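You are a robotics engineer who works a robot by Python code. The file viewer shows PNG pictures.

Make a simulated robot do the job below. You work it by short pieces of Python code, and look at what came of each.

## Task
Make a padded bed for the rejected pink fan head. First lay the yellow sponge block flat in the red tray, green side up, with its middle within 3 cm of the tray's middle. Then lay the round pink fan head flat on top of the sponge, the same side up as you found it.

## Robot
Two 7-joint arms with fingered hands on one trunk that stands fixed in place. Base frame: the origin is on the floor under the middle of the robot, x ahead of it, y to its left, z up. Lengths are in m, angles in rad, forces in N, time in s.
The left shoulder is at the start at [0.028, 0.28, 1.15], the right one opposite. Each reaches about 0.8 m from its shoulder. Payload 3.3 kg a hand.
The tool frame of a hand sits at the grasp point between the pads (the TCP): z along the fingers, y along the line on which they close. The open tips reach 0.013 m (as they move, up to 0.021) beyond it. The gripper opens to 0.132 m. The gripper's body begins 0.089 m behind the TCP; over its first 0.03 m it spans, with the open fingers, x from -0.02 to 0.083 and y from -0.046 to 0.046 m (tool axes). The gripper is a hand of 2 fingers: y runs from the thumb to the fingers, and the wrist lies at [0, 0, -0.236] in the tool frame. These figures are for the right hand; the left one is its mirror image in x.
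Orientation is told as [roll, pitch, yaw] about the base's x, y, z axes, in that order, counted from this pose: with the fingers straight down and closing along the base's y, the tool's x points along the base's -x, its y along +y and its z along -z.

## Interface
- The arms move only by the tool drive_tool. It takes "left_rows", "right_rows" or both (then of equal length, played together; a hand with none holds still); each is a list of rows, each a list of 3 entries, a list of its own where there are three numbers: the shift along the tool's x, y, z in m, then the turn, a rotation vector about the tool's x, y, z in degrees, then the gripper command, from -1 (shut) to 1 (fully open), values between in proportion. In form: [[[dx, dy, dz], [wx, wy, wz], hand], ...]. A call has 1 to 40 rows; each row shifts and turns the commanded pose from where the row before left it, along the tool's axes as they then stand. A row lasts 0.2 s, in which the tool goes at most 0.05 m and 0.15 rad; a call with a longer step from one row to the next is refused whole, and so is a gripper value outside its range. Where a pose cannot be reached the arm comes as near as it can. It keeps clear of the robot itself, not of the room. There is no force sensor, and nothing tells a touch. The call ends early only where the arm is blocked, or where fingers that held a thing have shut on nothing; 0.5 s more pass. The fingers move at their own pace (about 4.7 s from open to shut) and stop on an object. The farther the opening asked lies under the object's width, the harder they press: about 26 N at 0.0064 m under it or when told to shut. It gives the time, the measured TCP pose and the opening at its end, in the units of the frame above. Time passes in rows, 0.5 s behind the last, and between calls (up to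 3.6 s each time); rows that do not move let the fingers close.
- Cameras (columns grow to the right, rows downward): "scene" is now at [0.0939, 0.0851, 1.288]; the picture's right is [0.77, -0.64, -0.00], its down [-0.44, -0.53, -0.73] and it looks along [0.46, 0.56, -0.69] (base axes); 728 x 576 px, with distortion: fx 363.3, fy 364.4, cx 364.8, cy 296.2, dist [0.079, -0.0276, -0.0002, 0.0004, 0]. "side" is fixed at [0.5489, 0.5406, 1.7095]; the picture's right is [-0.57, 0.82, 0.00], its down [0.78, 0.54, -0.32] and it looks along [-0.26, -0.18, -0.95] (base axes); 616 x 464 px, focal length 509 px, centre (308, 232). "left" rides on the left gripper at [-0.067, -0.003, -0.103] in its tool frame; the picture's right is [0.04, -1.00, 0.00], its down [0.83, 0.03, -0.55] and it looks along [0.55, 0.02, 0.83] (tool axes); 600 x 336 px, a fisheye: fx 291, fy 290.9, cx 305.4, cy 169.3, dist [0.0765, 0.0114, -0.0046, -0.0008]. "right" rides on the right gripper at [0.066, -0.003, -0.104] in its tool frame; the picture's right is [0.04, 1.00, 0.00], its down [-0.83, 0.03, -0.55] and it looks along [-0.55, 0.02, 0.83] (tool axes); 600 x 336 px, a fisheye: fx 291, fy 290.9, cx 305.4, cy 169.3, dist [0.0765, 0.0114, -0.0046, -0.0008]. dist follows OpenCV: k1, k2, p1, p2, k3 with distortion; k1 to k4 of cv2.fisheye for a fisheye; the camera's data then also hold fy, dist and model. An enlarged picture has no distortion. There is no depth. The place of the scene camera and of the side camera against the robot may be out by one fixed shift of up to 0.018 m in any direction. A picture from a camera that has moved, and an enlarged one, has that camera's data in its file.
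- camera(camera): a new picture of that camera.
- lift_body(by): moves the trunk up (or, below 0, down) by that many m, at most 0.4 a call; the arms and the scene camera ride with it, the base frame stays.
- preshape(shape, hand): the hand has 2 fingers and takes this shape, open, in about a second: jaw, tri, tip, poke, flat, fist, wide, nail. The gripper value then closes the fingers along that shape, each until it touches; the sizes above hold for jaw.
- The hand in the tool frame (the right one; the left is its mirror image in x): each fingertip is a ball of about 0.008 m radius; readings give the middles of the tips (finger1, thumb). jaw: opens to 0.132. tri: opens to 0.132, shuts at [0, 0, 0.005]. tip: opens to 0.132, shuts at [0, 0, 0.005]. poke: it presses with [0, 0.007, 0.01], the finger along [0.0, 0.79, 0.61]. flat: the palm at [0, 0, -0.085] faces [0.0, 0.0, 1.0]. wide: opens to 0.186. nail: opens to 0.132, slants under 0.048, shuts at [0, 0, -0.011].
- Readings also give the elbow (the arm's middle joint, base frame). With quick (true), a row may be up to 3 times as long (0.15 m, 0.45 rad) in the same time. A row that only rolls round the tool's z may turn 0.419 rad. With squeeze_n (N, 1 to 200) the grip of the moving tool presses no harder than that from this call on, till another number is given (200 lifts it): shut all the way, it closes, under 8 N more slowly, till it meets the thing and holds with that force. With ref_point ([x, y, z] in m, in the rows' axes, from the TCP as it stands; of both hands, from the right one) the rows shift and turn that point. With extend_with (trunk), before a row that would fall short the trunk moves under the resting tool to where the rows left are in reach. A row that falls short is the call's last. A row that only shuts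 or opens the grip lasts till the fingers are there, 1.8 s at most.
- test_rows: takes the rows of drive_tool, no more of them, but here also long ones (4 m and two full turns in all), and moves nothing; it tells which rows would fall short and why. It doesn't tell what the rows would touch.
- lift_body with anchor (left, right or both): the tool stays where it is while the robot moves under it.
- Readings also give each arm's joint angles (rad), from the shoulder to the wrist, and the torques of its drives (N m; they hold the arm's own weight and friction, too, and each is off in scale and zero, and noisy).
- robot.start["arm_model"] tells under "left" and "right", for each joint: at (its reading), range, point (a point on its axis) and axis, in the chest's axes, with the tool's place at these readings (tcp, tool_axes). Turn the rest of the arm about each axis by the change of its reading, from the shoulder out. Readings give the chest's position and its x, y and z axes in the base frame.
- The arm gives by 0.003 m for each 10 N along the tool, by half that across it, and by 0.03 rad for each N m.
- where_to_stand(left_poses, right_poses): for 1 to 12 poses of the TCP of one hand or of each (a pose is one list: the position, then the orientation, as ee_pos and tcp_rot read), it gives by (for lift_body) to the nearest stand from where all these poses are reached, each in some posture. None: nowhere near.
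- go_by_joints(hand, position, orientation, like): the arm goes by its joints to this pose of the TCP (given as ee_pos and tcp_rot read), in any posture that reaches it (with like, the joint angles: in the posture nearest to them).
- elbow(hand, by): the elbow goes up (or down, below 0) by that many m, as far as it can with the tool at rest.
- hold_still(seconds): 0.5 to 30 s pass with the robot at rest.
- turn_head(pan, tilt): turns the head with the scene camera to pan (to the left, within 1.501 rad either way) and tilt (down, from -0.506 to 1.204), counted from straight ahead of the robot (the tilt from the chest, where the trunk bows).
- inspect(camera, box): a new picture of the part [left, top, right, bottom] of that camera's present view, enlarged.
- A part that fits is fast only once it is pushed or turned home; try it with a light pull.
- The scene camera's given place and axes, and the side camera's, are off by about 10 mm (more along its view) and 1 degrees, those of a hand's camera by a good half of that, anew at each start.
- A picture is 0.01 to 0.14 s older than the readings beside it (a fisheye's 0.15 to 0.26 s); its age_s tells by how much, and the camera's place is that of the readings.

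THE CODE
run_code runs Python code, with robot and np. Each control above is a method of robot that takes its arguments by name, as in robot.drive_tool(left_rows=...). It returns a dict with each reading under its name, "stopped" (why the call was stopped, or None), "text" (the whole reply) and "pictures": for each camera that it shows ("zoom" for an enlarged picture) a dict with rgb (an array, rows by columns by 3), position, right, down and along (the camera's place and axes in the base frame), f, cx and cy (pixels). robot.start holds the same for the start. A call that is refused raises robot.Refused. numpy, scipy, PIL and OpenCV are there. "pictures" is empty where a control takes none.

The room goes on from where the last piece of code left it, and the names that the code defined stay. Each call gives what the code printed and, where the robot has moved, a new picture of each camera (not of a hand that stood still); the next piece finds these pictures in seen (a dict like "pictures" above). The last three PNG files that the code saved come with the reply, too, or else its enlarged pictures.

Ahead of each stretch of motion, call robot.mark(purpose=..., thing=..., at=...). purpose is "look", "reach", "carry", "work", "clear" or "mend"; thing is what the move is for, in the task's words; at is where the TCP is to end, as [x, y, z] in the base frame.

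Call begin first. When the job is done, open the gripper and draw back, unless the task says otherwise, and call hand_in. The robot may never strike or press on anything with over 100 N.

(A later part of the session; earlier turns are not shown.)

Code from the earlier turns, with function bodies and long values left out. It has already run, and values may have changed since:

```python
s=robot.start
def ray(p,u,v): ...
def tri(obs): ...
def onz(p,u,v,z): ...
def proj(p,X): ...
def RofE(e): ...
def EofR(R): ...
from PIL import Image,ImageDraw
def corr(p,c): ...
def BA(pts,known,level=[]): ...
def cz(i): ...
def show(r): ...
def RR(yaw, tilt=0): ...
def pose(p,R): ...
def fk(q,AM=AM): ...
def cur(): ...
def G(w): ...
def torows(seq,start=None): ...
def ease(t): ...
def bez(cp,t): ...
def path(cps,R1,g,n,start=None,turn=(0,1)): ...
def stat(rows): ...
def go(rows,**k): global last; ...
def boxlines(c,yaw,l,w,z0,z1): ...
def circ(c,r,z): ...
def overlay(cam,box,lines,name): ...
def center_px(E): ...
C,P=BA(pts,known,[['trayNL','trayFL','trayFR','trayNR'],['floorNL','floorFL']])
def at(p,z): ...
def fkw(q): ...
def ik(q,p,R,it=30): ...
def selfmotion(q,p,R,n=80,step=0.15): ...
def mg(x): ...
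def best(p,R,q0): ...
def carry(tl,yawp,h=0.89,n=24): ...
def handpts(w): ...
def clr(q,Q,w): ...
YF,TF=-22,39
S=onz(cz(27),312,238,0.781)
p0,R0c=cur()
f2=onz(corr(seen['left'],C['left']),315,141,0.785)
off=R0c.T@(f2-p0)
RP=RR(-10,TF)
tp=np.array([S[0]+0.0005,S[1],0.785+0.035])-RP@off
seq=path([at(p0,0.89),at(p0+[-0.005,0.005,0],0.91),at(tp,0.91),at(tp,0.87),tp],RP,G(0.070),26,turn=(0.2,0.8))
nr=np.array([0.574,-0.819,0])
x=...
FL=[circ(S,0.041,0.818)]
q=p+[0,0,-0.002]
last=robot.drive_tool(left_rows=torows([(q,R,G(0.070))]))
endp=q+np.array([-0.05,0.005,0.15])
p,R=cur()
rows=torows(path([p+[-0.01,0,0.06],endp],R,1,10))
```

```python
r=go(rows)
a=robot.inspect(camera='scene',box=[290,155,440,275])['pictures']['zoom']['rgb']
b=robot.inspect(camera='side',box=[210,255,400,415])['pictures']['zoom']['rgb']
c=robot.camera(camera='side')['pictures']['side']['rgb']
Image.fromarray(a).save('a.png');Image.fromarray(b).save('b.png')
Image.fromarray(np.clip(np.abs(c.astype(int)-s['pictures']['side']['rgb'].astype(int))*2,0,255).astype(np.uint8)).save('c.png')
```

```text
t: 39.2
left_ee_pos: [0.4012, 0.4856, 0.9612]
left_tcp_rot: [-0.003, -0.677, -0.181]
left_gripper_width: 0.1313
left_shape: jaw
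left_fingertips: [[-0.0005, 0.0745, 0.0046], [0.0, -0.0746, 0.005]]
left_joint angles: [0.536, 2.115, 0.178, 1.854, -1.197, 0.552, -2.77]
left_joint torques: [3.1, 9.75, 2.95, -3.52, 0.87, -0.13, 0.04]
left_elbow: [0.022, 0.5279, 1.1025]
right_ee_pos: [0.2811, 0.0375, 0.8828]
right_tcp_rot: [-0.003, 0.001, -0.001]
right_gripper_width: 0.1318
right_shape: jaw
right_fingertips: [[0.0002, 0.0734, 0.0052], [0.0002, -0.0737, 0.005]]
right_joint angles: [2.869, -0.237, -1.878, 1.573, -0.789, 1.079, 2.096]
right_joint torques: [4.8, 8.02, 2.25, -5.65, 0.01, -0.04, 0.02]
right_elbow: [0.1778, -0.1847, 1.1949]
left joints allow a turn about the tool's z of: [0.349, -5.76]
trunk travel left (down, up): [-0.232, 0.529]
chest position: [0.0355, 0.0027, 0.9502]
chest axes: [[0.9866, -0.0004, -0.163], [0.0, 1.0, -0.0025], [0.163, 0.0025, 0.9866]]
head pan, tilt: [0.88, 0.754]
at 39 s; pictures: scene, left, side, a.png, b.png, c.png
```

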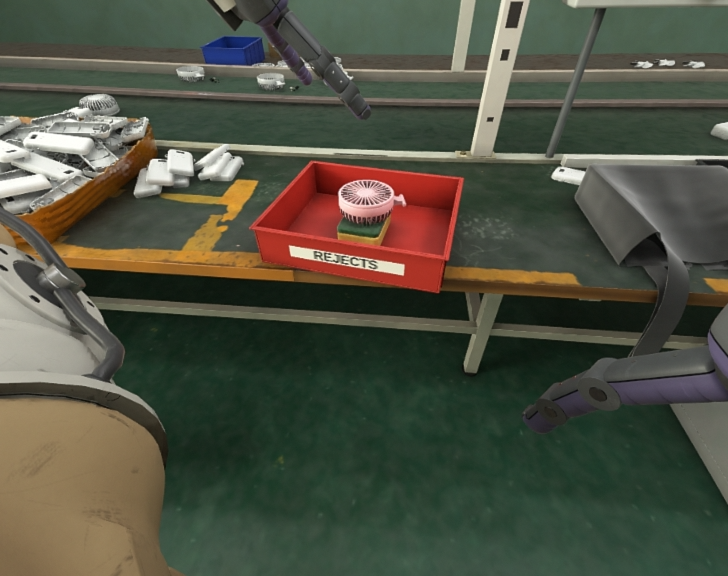

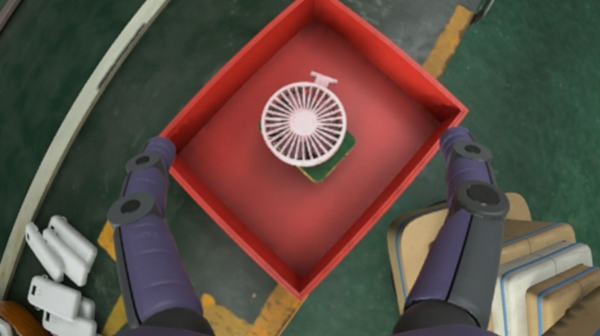

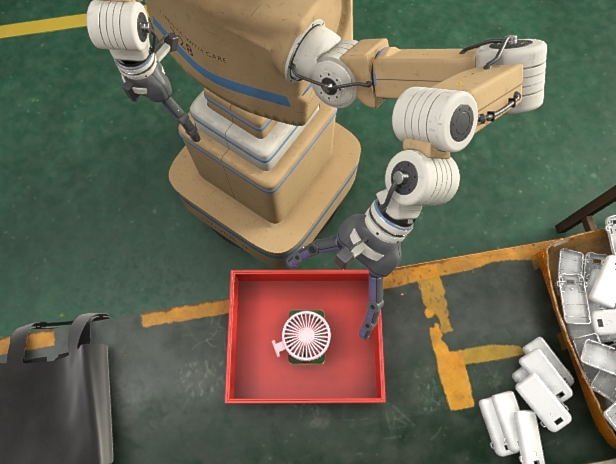

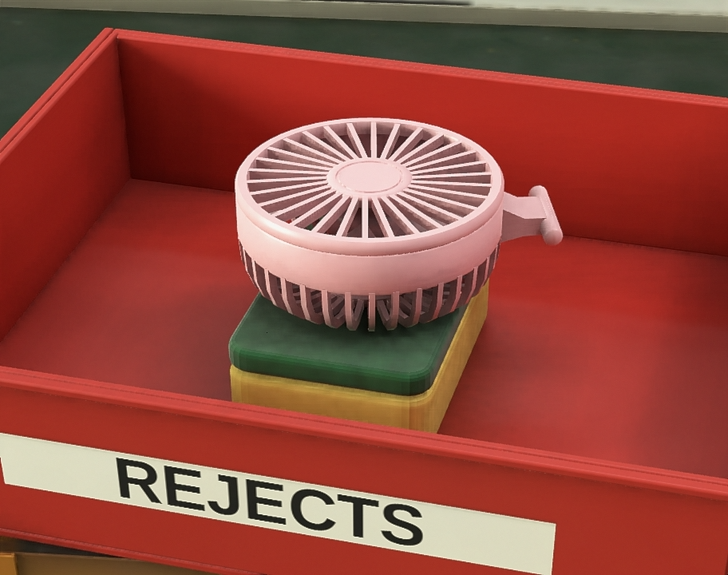

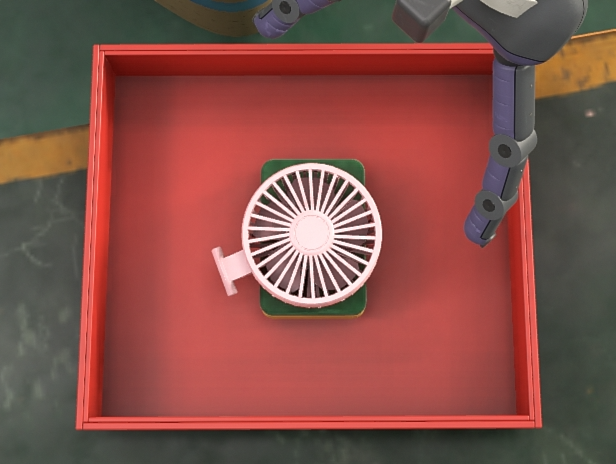

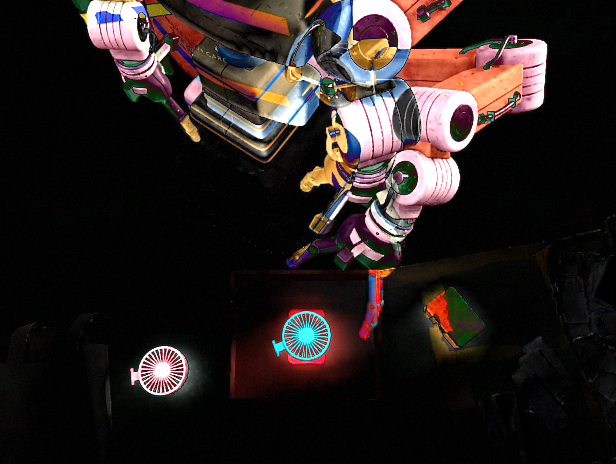

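Request:
hand_in()

```text
Handed in.
```

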